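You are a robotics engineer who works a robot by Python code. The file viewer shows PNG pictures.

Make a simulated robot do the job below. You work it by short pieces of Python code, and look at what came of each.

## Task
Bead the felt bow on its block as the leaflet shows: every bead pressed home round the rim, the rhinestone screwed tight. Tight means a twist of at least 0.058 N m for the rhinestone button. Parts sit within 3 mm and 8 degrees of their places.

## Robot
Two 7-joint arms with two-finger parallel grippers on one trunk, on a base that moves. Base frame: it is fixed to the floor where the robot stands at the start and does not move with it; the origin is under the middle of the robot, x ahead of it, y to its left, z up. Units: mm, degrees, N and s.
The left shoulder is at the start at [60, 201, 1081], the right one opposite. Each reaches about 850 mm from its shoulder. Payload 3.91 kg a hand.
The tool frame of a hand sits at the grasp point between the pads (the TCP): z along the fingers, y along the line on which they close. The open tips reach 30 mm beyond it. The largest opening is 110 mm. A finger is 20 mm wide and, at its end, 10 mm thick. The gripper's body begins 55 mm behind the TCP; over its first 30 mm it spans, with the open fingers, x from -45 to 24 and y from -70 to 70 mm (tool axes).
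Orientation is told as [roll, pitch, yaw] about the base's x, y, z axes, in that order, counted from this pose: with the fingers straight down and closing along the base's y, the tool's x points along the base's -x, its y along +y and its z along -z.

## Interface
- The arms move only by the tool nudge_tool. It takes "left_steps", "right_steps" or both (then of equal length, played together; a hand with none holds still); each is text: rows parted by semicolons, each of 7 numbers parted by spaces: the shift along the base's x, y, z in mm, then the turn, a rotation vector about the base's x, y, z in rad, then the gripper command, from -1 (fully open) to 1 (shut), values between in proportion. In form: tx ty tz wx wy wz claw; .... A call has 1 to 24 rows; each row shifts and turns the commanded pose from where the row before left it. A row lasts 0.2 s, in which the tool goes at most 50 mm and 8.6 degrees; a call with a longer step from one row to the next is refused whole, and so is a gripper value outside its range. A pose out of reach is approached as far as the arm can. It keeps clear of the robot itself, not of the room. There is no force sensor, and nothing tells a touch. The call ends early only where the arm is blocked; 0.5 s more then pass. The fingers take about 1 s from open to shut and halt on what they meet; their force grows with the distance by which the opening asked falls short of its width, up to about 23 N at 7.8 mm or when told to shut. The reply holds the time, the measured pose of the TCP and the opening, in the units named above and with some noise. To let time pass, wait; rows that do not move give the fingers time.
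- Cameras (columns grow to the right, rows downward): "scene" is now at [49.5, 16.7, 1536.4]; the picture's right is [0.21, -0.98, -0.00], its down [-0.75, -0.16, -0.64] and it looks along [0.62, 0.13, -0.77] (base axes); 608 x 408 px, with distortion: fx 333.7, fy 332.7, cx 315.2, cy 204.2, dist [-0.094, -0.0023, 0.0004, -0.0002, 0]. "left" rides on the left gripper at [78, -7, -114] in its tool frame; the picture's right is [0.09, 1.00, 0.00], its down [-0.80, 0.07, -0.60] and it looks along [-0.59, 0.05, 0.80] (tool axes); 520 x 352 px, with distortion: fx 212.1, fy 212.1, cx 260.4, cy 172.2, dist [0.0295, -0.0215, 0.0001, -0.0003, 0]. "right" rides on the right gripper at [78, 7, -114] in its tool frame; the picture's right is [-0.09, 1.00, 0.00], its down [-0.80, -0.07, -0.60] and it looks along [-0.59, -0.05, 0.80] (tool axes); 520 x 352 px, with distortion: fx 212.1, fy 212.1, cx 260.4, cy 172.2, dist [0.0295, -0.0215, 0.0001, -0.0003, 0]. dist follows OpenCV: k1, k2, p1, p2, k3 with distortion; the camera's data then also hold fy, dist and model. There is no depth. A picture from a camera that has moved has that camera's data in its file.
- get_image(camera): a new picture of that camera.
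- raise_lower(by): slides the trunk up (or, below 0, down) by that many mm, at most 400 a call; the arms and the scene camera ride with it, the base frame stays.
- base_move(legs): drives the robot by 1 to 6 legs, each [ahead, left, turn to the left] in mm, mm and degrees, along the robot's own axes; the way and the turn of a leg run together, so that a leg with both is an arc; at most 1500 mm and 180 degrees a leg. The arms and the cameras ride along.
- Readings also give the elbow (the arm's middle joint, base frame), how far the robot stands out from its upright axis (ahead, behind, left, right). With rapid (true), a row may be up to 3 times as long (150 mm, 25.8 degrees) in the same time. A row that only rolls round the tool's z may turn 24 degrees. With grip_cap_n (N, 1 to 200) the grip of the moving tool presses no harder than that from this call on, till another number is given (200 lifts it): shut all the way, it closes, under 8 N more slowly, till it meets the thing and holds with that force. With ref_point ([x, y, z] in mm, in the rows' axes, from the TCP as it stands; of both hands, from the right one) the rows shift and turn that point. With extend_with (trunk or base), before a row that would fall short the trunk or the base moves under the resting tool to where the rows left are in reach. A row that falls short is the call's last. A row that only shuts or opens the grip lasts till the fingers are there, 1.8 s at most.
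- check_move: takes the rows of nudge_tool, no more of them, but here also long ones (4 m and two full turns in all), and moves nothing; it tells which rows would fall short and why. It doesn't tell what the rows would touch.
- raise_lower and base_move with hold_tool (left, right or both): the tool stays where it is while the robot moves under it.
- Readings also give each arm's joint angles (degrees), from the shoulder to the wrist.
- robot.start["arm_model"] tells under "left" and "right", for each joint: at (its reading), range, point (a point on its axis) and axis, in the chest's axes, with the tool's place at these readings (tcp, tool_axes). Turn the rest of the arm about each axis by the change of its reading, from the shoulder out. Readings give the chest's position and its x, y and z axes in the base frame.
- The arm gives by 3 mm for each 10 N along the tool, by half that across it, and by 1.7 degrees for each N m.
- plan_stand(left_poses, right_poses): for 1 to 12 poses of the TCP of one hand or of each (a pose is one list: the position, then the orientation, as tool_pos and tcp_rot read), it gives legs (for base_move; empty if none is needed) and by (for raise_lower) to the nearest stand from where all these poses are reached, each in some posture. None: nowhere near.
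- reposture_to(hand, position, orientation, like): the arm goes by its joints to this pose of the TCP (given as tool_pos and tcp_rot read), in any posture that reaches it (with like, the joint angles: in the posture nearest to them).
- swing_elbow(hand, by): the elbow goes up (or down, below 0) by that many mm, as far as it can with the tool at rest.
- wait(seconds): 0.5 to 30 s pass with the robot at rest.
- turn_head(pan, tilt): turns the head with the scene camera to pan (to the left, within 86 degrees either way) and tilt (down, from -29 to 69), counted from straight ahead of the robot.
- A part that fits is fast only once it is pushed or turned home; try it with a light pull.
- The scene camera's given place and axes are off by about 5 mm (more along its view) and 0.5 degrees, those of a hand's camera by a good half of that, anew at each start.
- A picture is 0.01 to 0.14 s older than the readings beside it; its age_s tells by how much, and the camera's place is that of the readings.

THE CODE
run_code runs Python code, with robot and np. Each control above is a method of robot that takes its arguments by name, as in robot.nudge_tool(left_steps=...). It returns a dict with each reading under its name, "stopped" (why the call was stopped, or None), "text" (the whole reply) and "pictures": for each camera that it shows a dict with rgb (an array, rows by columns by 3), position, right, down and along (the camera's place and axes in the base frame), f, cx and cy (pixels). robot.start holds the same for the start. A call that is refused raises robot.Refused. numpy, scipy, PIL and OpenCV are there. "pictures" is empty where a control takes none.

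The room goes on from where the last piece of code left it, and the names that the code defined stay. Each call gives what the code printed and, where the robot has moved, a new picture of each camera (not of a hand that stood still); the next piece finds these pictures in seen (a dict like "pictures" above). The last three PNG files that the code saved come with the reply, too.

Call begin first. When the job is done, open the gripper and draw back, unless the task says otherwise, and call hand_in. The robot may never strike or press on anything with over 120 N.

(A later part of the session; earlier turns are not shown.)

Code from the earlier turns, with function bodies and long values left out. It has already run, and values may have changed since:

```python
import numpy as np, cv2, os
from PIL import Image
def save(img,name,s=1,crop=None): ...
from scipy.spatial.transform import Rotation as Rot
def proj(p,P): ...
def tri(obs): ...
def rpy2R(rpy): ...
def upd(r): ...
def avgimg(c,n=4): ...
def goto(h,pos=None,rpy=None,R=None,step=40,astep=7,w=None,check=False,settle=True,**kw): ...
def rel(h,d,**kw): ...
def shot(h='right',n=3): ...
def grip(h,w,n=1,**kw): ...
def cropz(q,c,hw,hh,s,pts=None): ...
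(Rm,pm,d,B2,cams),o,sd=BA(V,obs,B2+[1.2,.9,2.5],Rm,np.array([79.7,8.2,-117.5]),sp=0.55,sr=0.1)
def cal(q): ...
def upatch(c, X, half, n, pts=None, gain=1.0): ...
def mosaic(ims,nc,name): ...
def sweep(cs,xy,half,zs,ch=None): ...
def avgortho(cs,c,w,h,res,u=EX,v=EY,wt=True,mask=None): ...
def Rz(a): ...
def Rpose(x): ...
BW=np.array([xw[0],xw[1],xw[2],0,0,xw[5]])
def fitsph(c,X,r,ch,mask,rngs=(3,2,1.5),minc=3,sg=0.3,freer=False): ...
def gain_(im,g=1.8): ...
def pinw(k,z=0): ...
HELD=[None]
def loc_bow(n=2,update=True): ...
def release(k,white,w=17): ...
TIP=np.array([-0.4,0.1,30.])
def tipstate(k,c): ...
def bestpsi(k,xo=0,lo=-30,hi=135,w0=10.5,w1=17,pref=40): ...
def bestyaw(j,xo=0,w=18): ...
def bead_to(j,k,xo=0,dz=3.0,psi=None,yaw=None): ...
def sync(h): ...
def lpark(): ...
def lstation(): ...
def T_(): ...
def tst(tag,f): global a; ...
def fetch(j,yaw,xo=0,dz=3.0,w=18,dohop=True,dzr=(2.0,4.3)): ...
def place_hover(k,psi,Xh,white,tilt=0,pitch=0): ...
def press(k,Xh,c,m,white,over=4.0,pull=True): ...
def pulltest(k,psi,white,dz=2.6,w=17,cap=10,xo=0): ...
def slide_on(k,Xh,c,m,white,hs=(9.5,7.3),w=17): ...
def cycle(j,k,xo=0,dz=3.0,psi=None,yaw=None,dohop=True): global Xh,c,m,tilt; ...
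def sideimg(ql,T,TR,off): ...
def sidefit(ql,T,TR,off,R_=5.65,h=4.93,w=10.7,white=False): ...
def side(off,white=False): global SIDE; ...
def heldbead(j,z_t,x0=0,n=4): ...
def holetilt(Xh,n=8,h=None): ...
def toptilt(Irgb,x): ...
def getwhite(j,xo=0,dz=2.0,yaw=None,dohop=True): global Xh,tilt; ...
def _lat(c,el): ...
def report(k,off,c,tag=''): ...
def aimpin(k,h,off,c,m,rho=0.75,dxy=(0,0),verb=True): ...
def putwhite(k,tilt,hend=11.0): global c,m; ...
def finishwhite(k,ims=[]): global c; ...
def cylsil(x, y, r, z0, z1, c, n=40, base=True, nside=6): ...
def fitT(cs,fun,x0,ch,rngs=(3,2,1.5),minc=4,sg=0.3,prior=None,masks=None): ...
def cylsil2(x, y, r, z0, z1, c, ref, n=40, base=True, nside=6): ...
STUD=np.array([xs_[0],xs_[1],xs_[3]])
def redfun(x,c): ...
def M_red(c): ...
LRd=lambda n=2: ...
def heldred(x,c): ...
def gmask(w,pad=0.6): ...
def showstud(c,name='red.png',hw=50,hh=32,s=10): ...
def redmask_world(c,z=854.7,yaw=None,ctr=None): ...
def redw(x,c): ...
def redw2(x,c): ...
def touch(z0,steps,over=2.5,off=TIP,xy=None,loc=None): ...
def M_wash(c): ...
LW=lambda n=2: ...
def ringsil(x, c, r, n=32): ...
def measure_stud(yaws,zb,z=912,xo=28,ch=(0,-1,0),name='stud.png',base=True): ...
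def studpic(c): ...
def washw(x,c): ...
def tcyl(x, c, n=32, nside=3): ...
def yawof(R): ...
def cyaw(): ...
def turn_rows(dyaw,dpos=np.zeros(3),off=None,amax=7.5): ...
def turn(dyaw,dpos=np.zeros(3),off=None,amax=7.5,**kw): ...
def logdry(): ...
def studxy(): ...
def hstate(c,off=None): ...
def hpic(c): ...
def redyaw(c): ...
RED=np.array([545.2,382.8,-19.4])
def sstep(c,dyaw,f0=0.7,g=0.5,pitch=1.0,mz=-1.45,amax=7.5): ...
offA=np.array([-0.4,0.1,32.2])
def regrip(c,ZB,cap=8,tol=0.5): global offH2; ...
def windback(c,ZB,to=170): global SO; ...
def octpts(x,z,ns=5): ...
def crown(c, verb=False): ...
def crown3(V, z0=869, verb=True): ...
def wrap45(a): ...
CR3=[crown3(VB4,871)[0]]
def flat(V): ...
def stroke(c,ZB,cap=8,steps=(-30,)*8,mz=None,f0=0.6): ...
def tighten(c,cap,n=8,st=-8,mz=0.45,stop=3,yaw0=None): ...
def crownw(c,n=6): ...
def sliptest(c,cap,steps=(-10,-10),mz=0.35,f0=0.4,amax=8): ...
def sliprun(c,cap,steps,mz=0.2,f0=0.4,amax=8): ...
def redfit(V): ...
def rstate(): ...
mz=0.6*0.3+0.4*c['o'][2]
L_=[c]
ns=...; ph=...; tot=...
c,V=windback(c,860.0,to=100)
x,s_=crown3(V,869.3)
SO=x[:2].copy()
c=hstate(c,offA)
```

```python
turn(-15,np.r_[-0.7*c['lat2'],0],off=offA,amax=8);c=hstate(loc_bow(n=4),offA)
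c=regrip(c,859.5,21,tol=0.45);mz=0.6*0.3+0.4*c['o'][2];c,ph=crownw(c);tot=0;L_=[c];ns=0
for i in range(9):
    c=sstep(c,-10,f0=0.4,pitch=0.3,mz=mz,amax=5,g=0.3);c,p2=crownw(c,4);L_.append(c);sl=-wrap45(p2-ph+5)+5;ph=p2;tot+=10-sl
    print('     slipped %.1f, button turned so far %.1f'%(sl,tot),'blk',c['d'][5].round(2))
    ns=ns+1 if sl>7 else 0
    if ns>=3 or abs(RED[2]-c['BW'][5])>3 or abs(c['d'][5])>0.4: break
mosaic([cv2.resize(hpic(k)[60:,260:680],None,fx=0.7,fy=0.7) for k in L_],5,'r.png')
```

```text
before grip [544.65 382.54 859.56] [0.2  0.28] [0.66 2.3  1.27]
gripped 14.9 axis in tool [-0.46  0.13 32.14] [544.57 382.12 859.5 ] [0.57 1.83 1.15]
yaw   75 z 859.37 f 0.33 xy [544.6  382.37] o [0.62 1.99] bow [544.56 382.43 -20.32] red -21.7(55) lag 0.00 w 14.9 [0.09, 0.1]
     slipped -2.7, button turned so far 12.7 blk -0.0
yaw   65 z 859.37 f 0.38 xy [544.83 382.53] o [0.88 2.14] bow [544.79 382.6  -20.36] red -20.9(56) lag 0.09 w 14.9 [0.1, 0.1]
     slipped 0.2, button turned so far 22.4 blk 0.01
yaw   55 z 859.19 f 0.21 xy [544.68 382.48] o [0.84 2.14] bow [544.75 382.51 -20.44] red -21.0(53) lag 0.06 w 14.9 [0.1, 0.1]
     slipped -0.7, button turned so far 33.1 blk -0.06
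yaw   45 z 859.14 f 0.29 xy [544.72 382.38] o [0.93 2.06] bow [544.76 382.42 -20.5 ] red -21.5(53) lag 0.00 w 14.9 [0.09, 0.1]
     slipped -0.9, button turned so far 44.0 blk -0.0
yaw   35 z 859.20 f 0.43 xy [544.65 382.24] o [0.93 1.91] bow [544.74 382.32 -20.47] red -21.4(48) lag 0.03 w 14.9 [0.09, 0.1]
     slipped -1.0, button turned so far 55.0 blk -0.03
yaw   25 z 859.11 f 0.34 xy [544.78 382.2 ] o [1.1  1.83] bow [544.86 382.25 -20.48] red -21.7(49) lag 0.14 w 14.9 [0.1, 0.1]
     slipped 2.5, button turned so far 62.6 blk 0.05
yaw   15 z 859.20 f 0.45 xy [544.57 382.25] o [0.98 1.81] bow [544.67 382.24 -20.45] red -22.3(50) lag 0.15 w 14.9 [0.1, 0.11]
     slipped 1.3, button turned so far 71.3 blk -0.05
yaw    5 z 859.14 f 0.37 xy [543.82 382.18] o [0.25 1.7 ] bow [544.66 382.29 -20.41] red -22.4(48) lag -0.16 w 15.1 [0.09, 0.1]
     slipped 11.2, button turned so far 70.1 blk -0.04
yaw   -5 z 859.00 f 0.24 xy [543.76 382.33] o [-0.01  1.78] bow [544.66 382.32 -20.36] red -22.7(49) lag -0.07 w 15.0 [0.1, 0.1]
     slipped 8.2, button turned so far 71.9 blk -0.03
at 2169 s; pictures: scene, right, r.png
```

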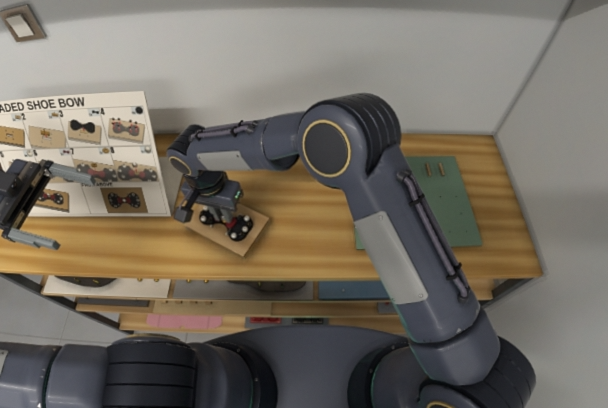

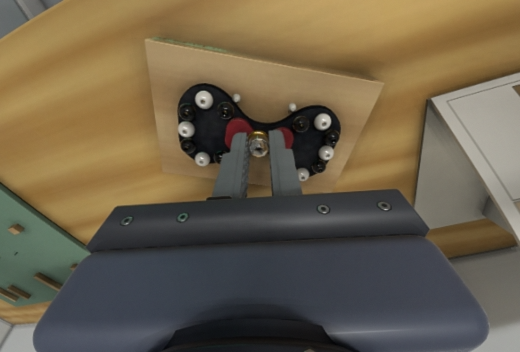

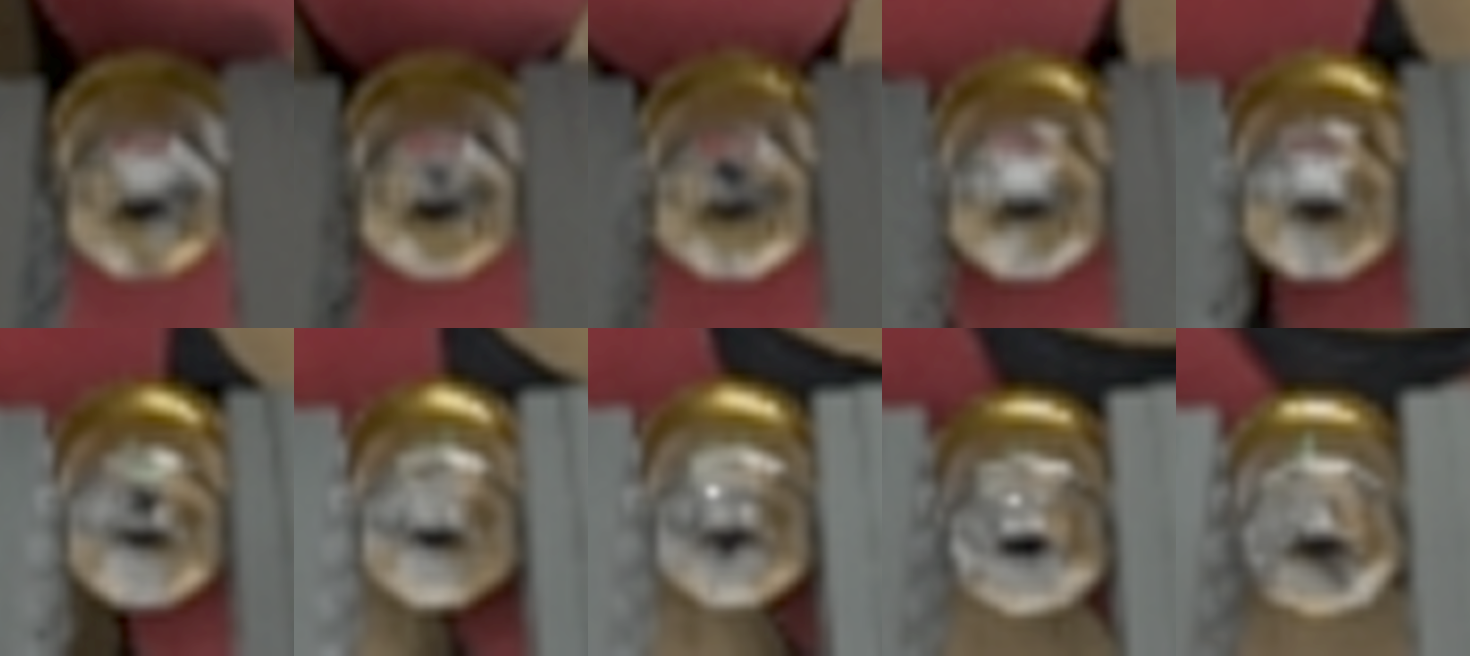

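```python
grip('right',0,grip_cap_n=4)
for i in range(3):
    turn(1.3);c=hstate(loc_bow(n=3));c=hstate(loc_bow(n=3));print(BW[[0,1,5]],redyaw(c),c['o'],c['w'])
    if BW[5]>-19.2: break
grip('right',24);c=hstate(loc_bow(n=4),offA);V=[c]
for dy in (-50,55,55,55):
    d=np.r_[-0.7*c['lat2'],0.7*(861-c['X'][2])];turn(dy,d,off=offA,amax=8);c=hstate(loc_bow(n=4),offA);V.append(c)
x,s_=crown3(V,869.2);print('CROWN',x,s_,'turned (mod 45) %.1f'%wrap45(x[3]-CR3[-1][3]),'expected',wrap45(-71+1.5));CR3.append(x)
print(flat(V),redfit(V),cyaw())
rel('right',[0,0,30],step=8);HELD[0]=None
```

```text
[545.1  382.38 -19.32] (np.float64(-21.60279810599706), 49) [0.42 1.84 0.91] 15.5
[544.9  382.74 -18.32] (np.float64(-20.76947035735981), 49) [0.18 2.25 0.95] 15.5
CROWN [ -0.11  -0.03 869.35  11.27] 0.76 turned (mod 45) 20.7 expected 20.5
(array([544.65, 382.95, 852.06,  -0.02,   0.4 , -18.47]), 441, 0.109) (array([544.29, 383.21, 855.91,   0.07,  -0.26, -20.43]), 230, 0.175) 112.6
at 2184 s; pictures: scene, right
```

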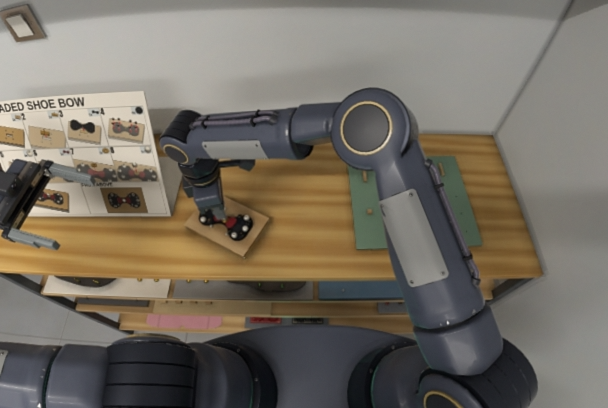

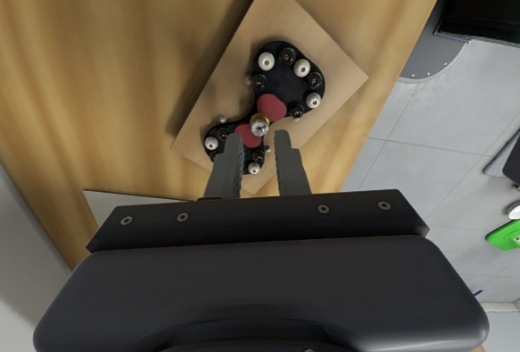

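```python
goto('right',[STUD[0],STUD[1],940],w=70,grip_cap_n=200)
VF=[]
for yaw in (116,71,26,-19,-64):
    R=rpy2R([0,0,yaw]);P=np.array([STUD[0],STUD[1],925])-R@np.array([42,0,0])
    goto('right',P,R=R,step=25);c=loc_bow(n=6);VF.append(c);print(yaw,c['n'],c['res'],c['d'][[0,1,2,5]],BW[[0,1,5]])
xf,n_,e_=flat(VF);print(xf,redfit(VF))
Bf=BW.copy()
for k in range(14):
    X=pinw(k,5.3);white=k in (1,3,5,8,10,12)
    n,z,s=sweep(VF,X[:2],4.5,np.arange(854,867,0.25))
    if white:
        obs=[]
        for c in VF:
            Y,nn,e=fitsph(c,X,5.5,(-1/3,-1/3,-1/3),gmask(70))
            if nn>25: obs.append((c,proj(c,Y)))
        Y=tri(obs)[0];print(k,'white centre rel. pin',Y-pinw(k,0),len(obs),'top-texture z over felt %.2f'%(z-851.85))
    else: print(k,'black top-texture z over felt %.2f'%(z-851.85),n,s)
Rb_=Rpose(BW);im=avgortho(VF,(BW[0],BW[1],858),190,130,6,u=-Rb_[:,1],v=Rb_[:,0],mask=gmask(70));Image.fromarray(gain_(im,1.4)).save('top.png')
c=VF[3];Image.fromarray(gain_(cropz(c,proj(c,[BW[0],BW[1],856]),110,70,6),1.4)).save('v.png')
```

```text
116 [90, 118] [0.1, 0.09] [ 0.16  0.98 -0.59 -0.02] [544.49 382.96 -18.53]
71 [85, 95] [0.1, 0.1] [-0.62 -0.26  0.41 -0.01] [544.69 383.06 -18.45]
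26 [90, 117] [0.1, 0.09] [-2.15 -0.61  1.   -0.03] [544.76 382.89 -18.5 ]
-19 [104, 109] [0.1, 0.11] [-1.04  0.86 -0.63  0.04] [544.81 382.92 -18.51]
-64 [90, 120] [0.1, 0.1] [ 0.26  0.62 -1.28 -0.02] [544.77 382.99 -18.46]
[544.69 382.95 852.02  -0.02   0.21 -18.47] (array([544.34, 383.11, 856.22,  -0.01,   0.25, -20.41]), 462, 0.098)
0 black top-texture z over felt 8.15 5 0.816
1 white centre rel. pin [-0.19  0.04  5.47] 5 top-texture z over felt 9.65
2 black top-texture z over felt 8.15 5 0.877
3 white centre rel. pin [-0.49 -0.47  6.54] 5 top-texture z over felt 10.40
4 black top-texture z over felt 7.90 4 0.898
5 white centre rel. pin [0.15 0.14 5.2 ] 4 top-texture z over felt 9.90
6 black top-texture z over felt 8.40 5 0.85
7 black top-texture z over felt 8.65 5 0.828
8 white centre rel. pin [-0.55  0.42  6.88] 4 top-texture z over felt 9.15
9 black top-texture z over felt 6.15 3 0.87
10 white centre rel. pin [-0.34  0.56  6.55] 4 top-texture z over felt 10.15
11 black top-texture z over felt 2.15 3 0.825
12 white centre rel. pin [-0.21 -0.34  4.95] 3 top-texture z over felt 10.15
13 black top-texture z over felt 8.40 5 0.763
at 2196 s; pictures: scene, right, top.png, v.png
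```

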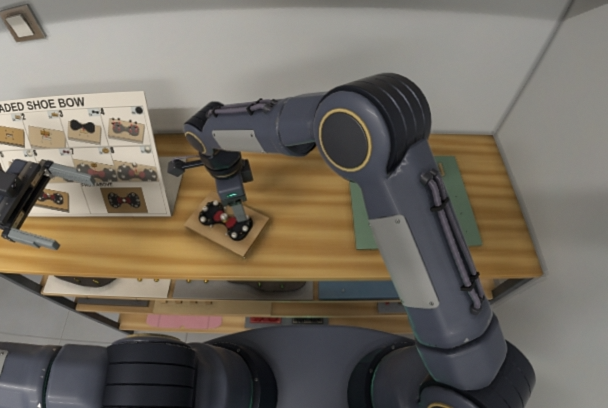

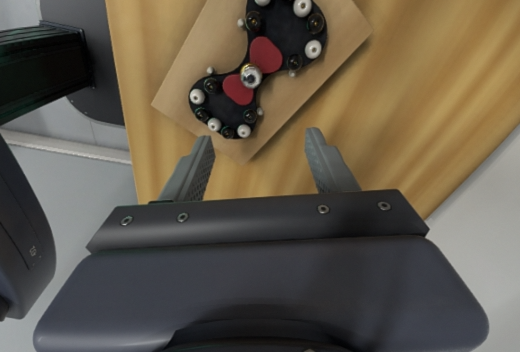

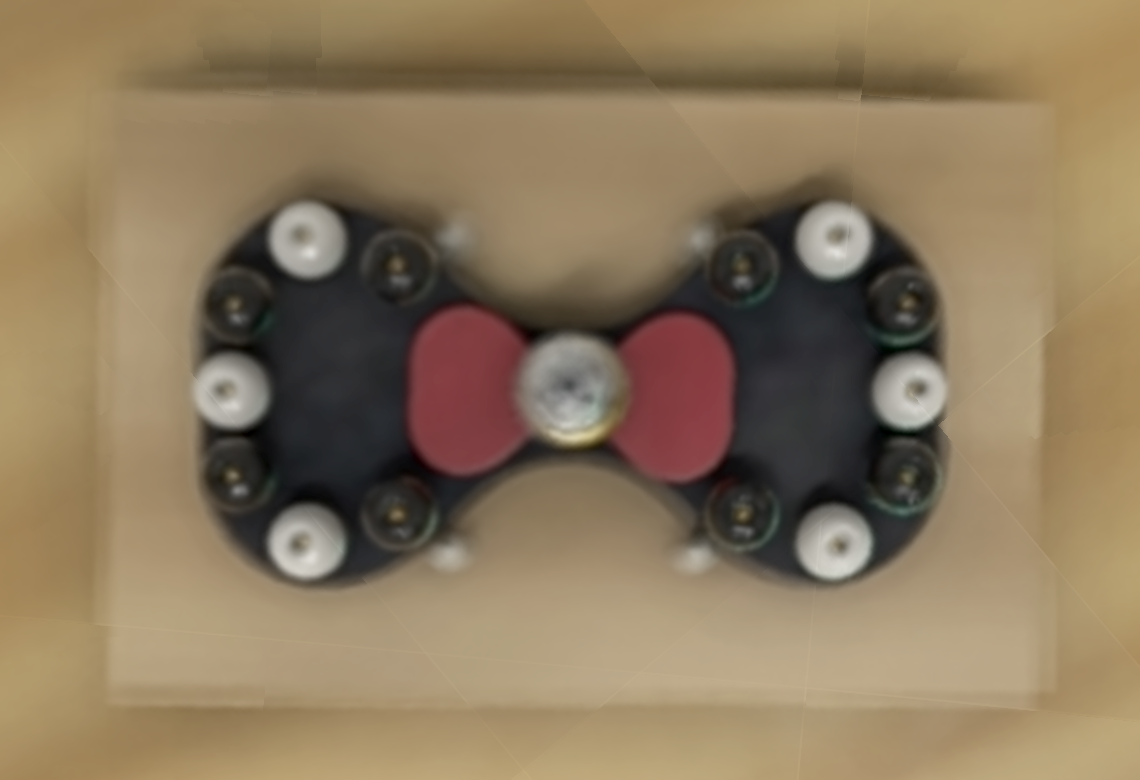

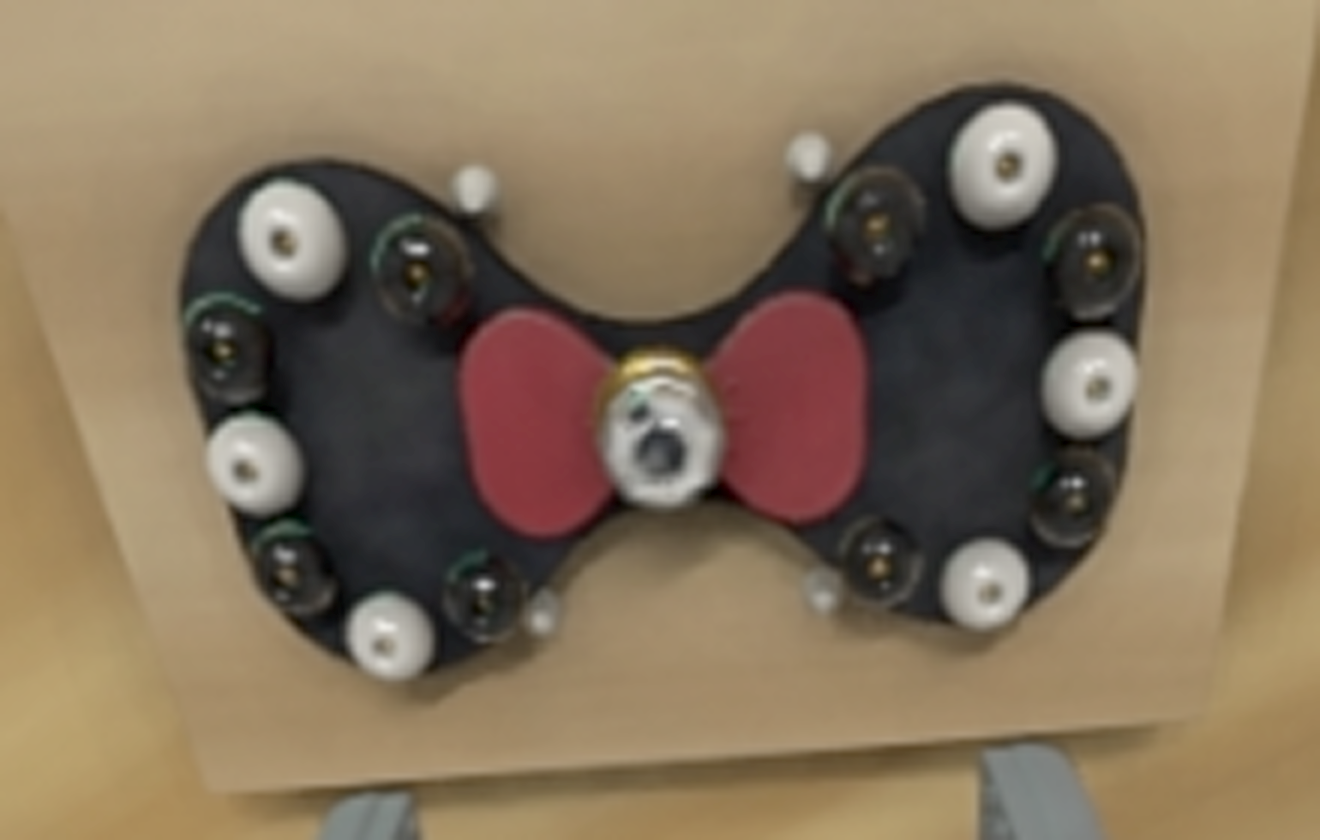

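```python
goto('right',[STUD[0],STUD[1],965],rpy=[0,0,-19],w=100)
Ro=Rz(-19)@Rot.from_euler('y',-42,degrees=True).as_matrix()@rpy2R([0,0,0])
Xb=np.array([544.6,382.8,858]);Tt=Xb-Ro@np.array([12,0,95]);print(Tt,'cam',Tt+Ro@pm,'tips',Tt+Ro@TIP,'z axis',Ro[:,2])
print(goto('right',Tt,R=Ro,check=True))
```

```text
[492.93 400.59 936.63] cam [365.34 452.72 970.49] tips [512.22 394.05 914.6 ] z axis [ 0.63 -0.22 -0.74]
every row is in reach
at 2199 s; pictures: scene, right
```

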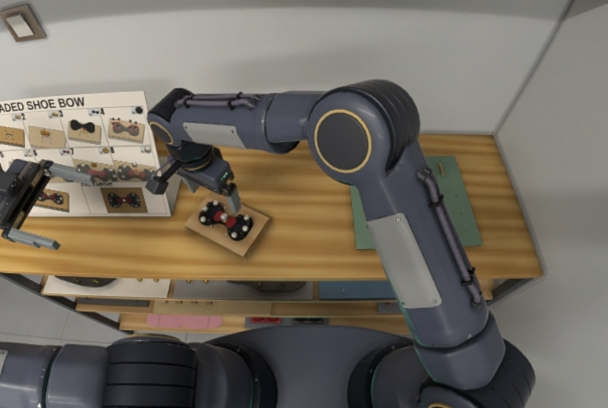

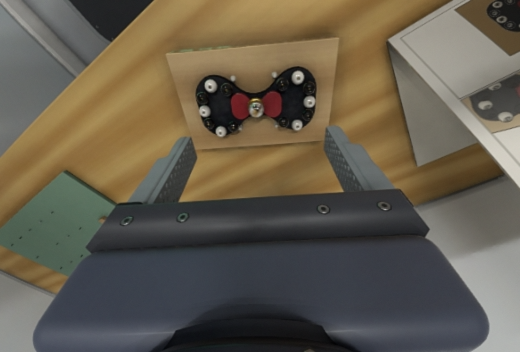

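```python
Ro=Rz(18)@Rot.from_euler('y',-42,degrees=True).as_matrix()@rpy2R([0,0,0])
Tt=Xb-Ro@np.array([14,0,85]);print(Tt,'cam',Tt+Ro@pm,'tips',Tt+Ro@TIP)
goto('right',[530,365,965],rpy=[0,0,18])
t=goto('right',Tt,R=Ro,check=True);print(t)
if 'every row' in t:
    goto('right',Tt,R=Ro,step=15,astep=5);q=shot(n=10);c=cal(q)
    im=upatch(c,Xb,75,1300,gain=1.5)[300:1000];Image.fromarray(im).save('v.png')
```

```text
[500.4  368.44 930.54] cam [367.13 333.29 964.4 ] tips [519.75 374.83 908.51]
every row is in reach
at 2203 s; pictures: scene, right, v.png
```

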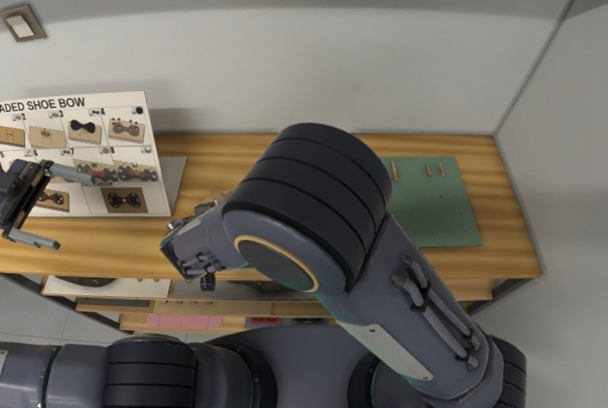

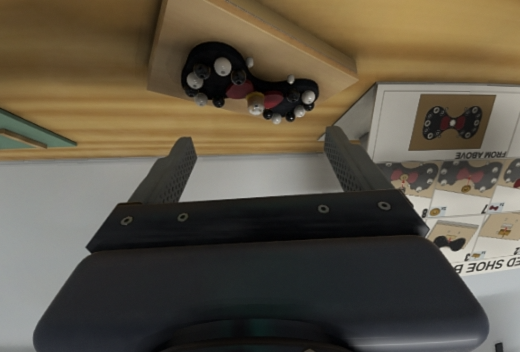

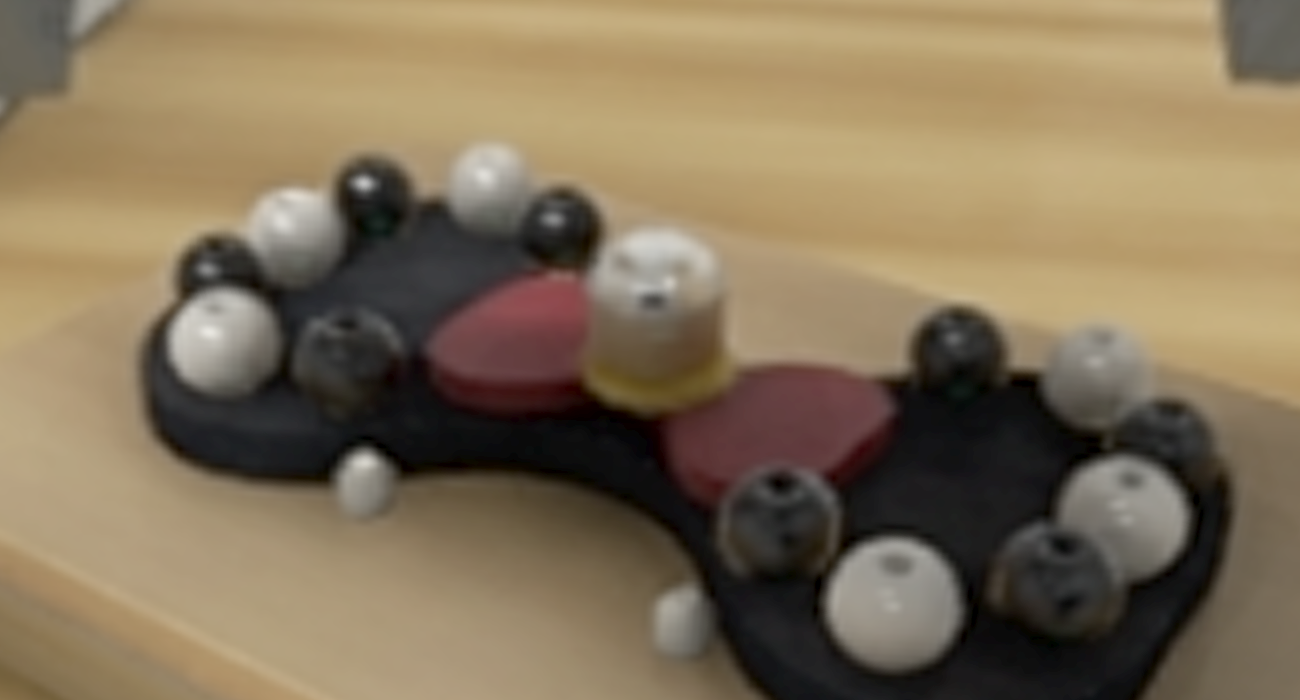

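```python
goto('right',[530,365,975],rpy=[0,0,18],step=15,astep=5)
goto('right',[520,300,1030],rpy=[0,0,5],w=110,settle=False)
print(goto('right',[480,-100,1060],rpy=[0,0,0],check=True))
goto('right',[480,-100,1060],rpy=[0,0,0])
r=upd(robot.wait(seconds=3));print(r['text'])
q=avgimg('scene',6);save(q,'v.png',4,(130,130,500,290))
```

```text
every row is in reach
time: 2214.1
left_tool_pos: [398.4, 563.4, 1100.3]
left_tcp_rot: [0.5, -77.8, -90.4]
left_width: 109.8
left_joint angles: [94.2, 51.8, 80.4, 81.4, 3.4, 111.4, -103.6]
left_elbow: [114.6, 633.8, 1187.3]
right_tool_pos: [486.7, -98.4, 1060.3]
right_tcp_rot: [0.0, 0.3, 0.1]
right_width: 109.9
right_joint angles: [1.2, -7.5, 2.6, 124.4, -21.6, 65.5, 19.5]
right_elbow: [215.4, -193.6, 1398.6]
trunk travel left (down, up): [-525.0, 65.0]
robot x, y, heading: [153.5, 112.2, 8.6]
stands out: [389.0, 287.0, 654.0, 379.0]
chest position: [156.0, 114.1, 1081.8]
chest axes: [[0.9883, 0.1528, -0.0008], [-0.1528, 0.9883, -0.0009], [0.0006, 0.001, 1.0]]
head pan, tilt: [0.0, 58.0]
at 2214 s; pictures: scene, right, v.png
```

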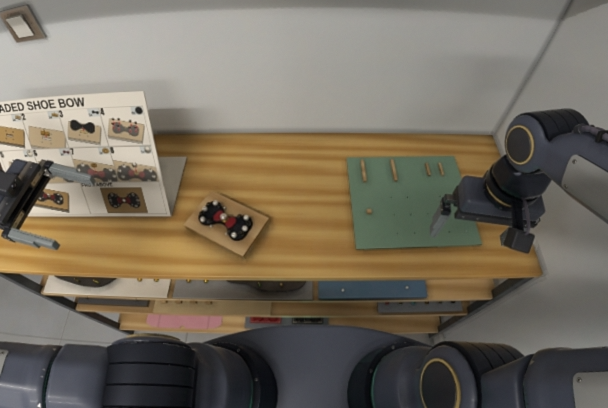

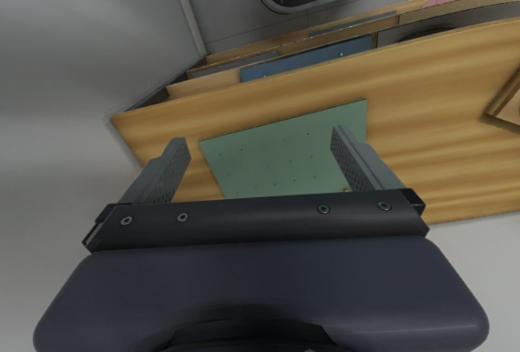

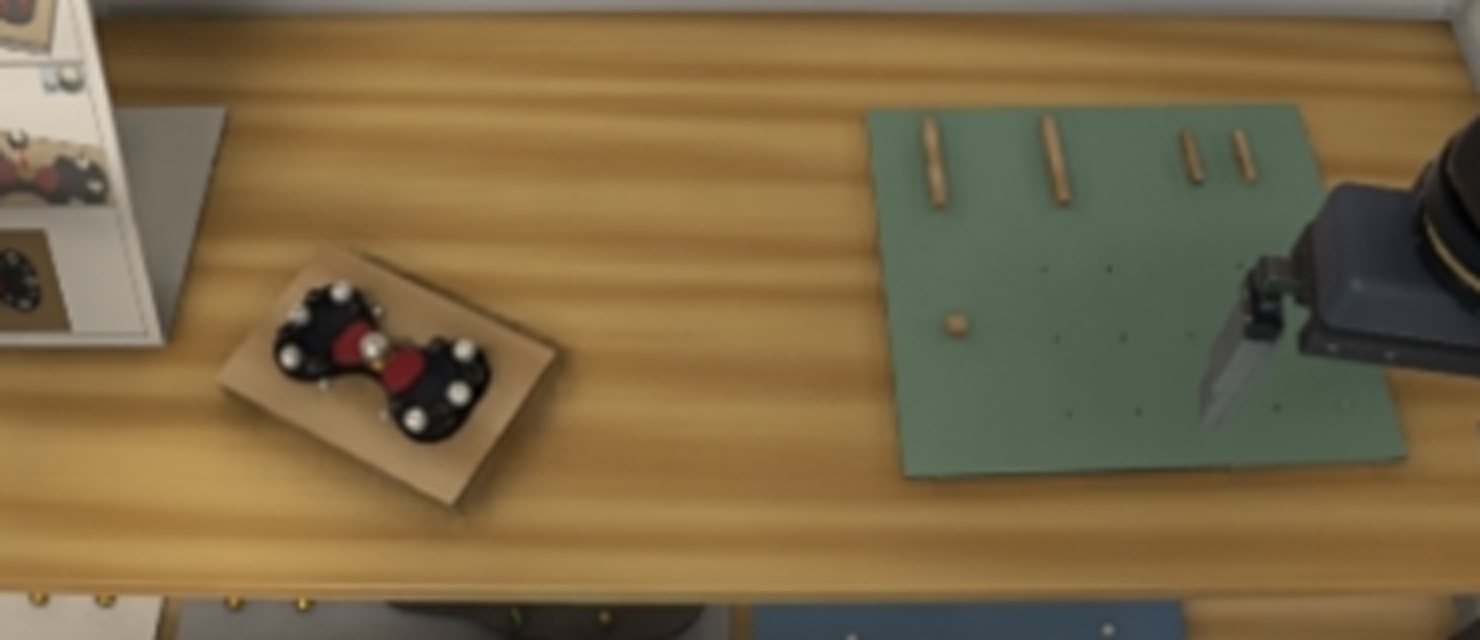

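Request:
hand_in()

```text
Handed in.
```

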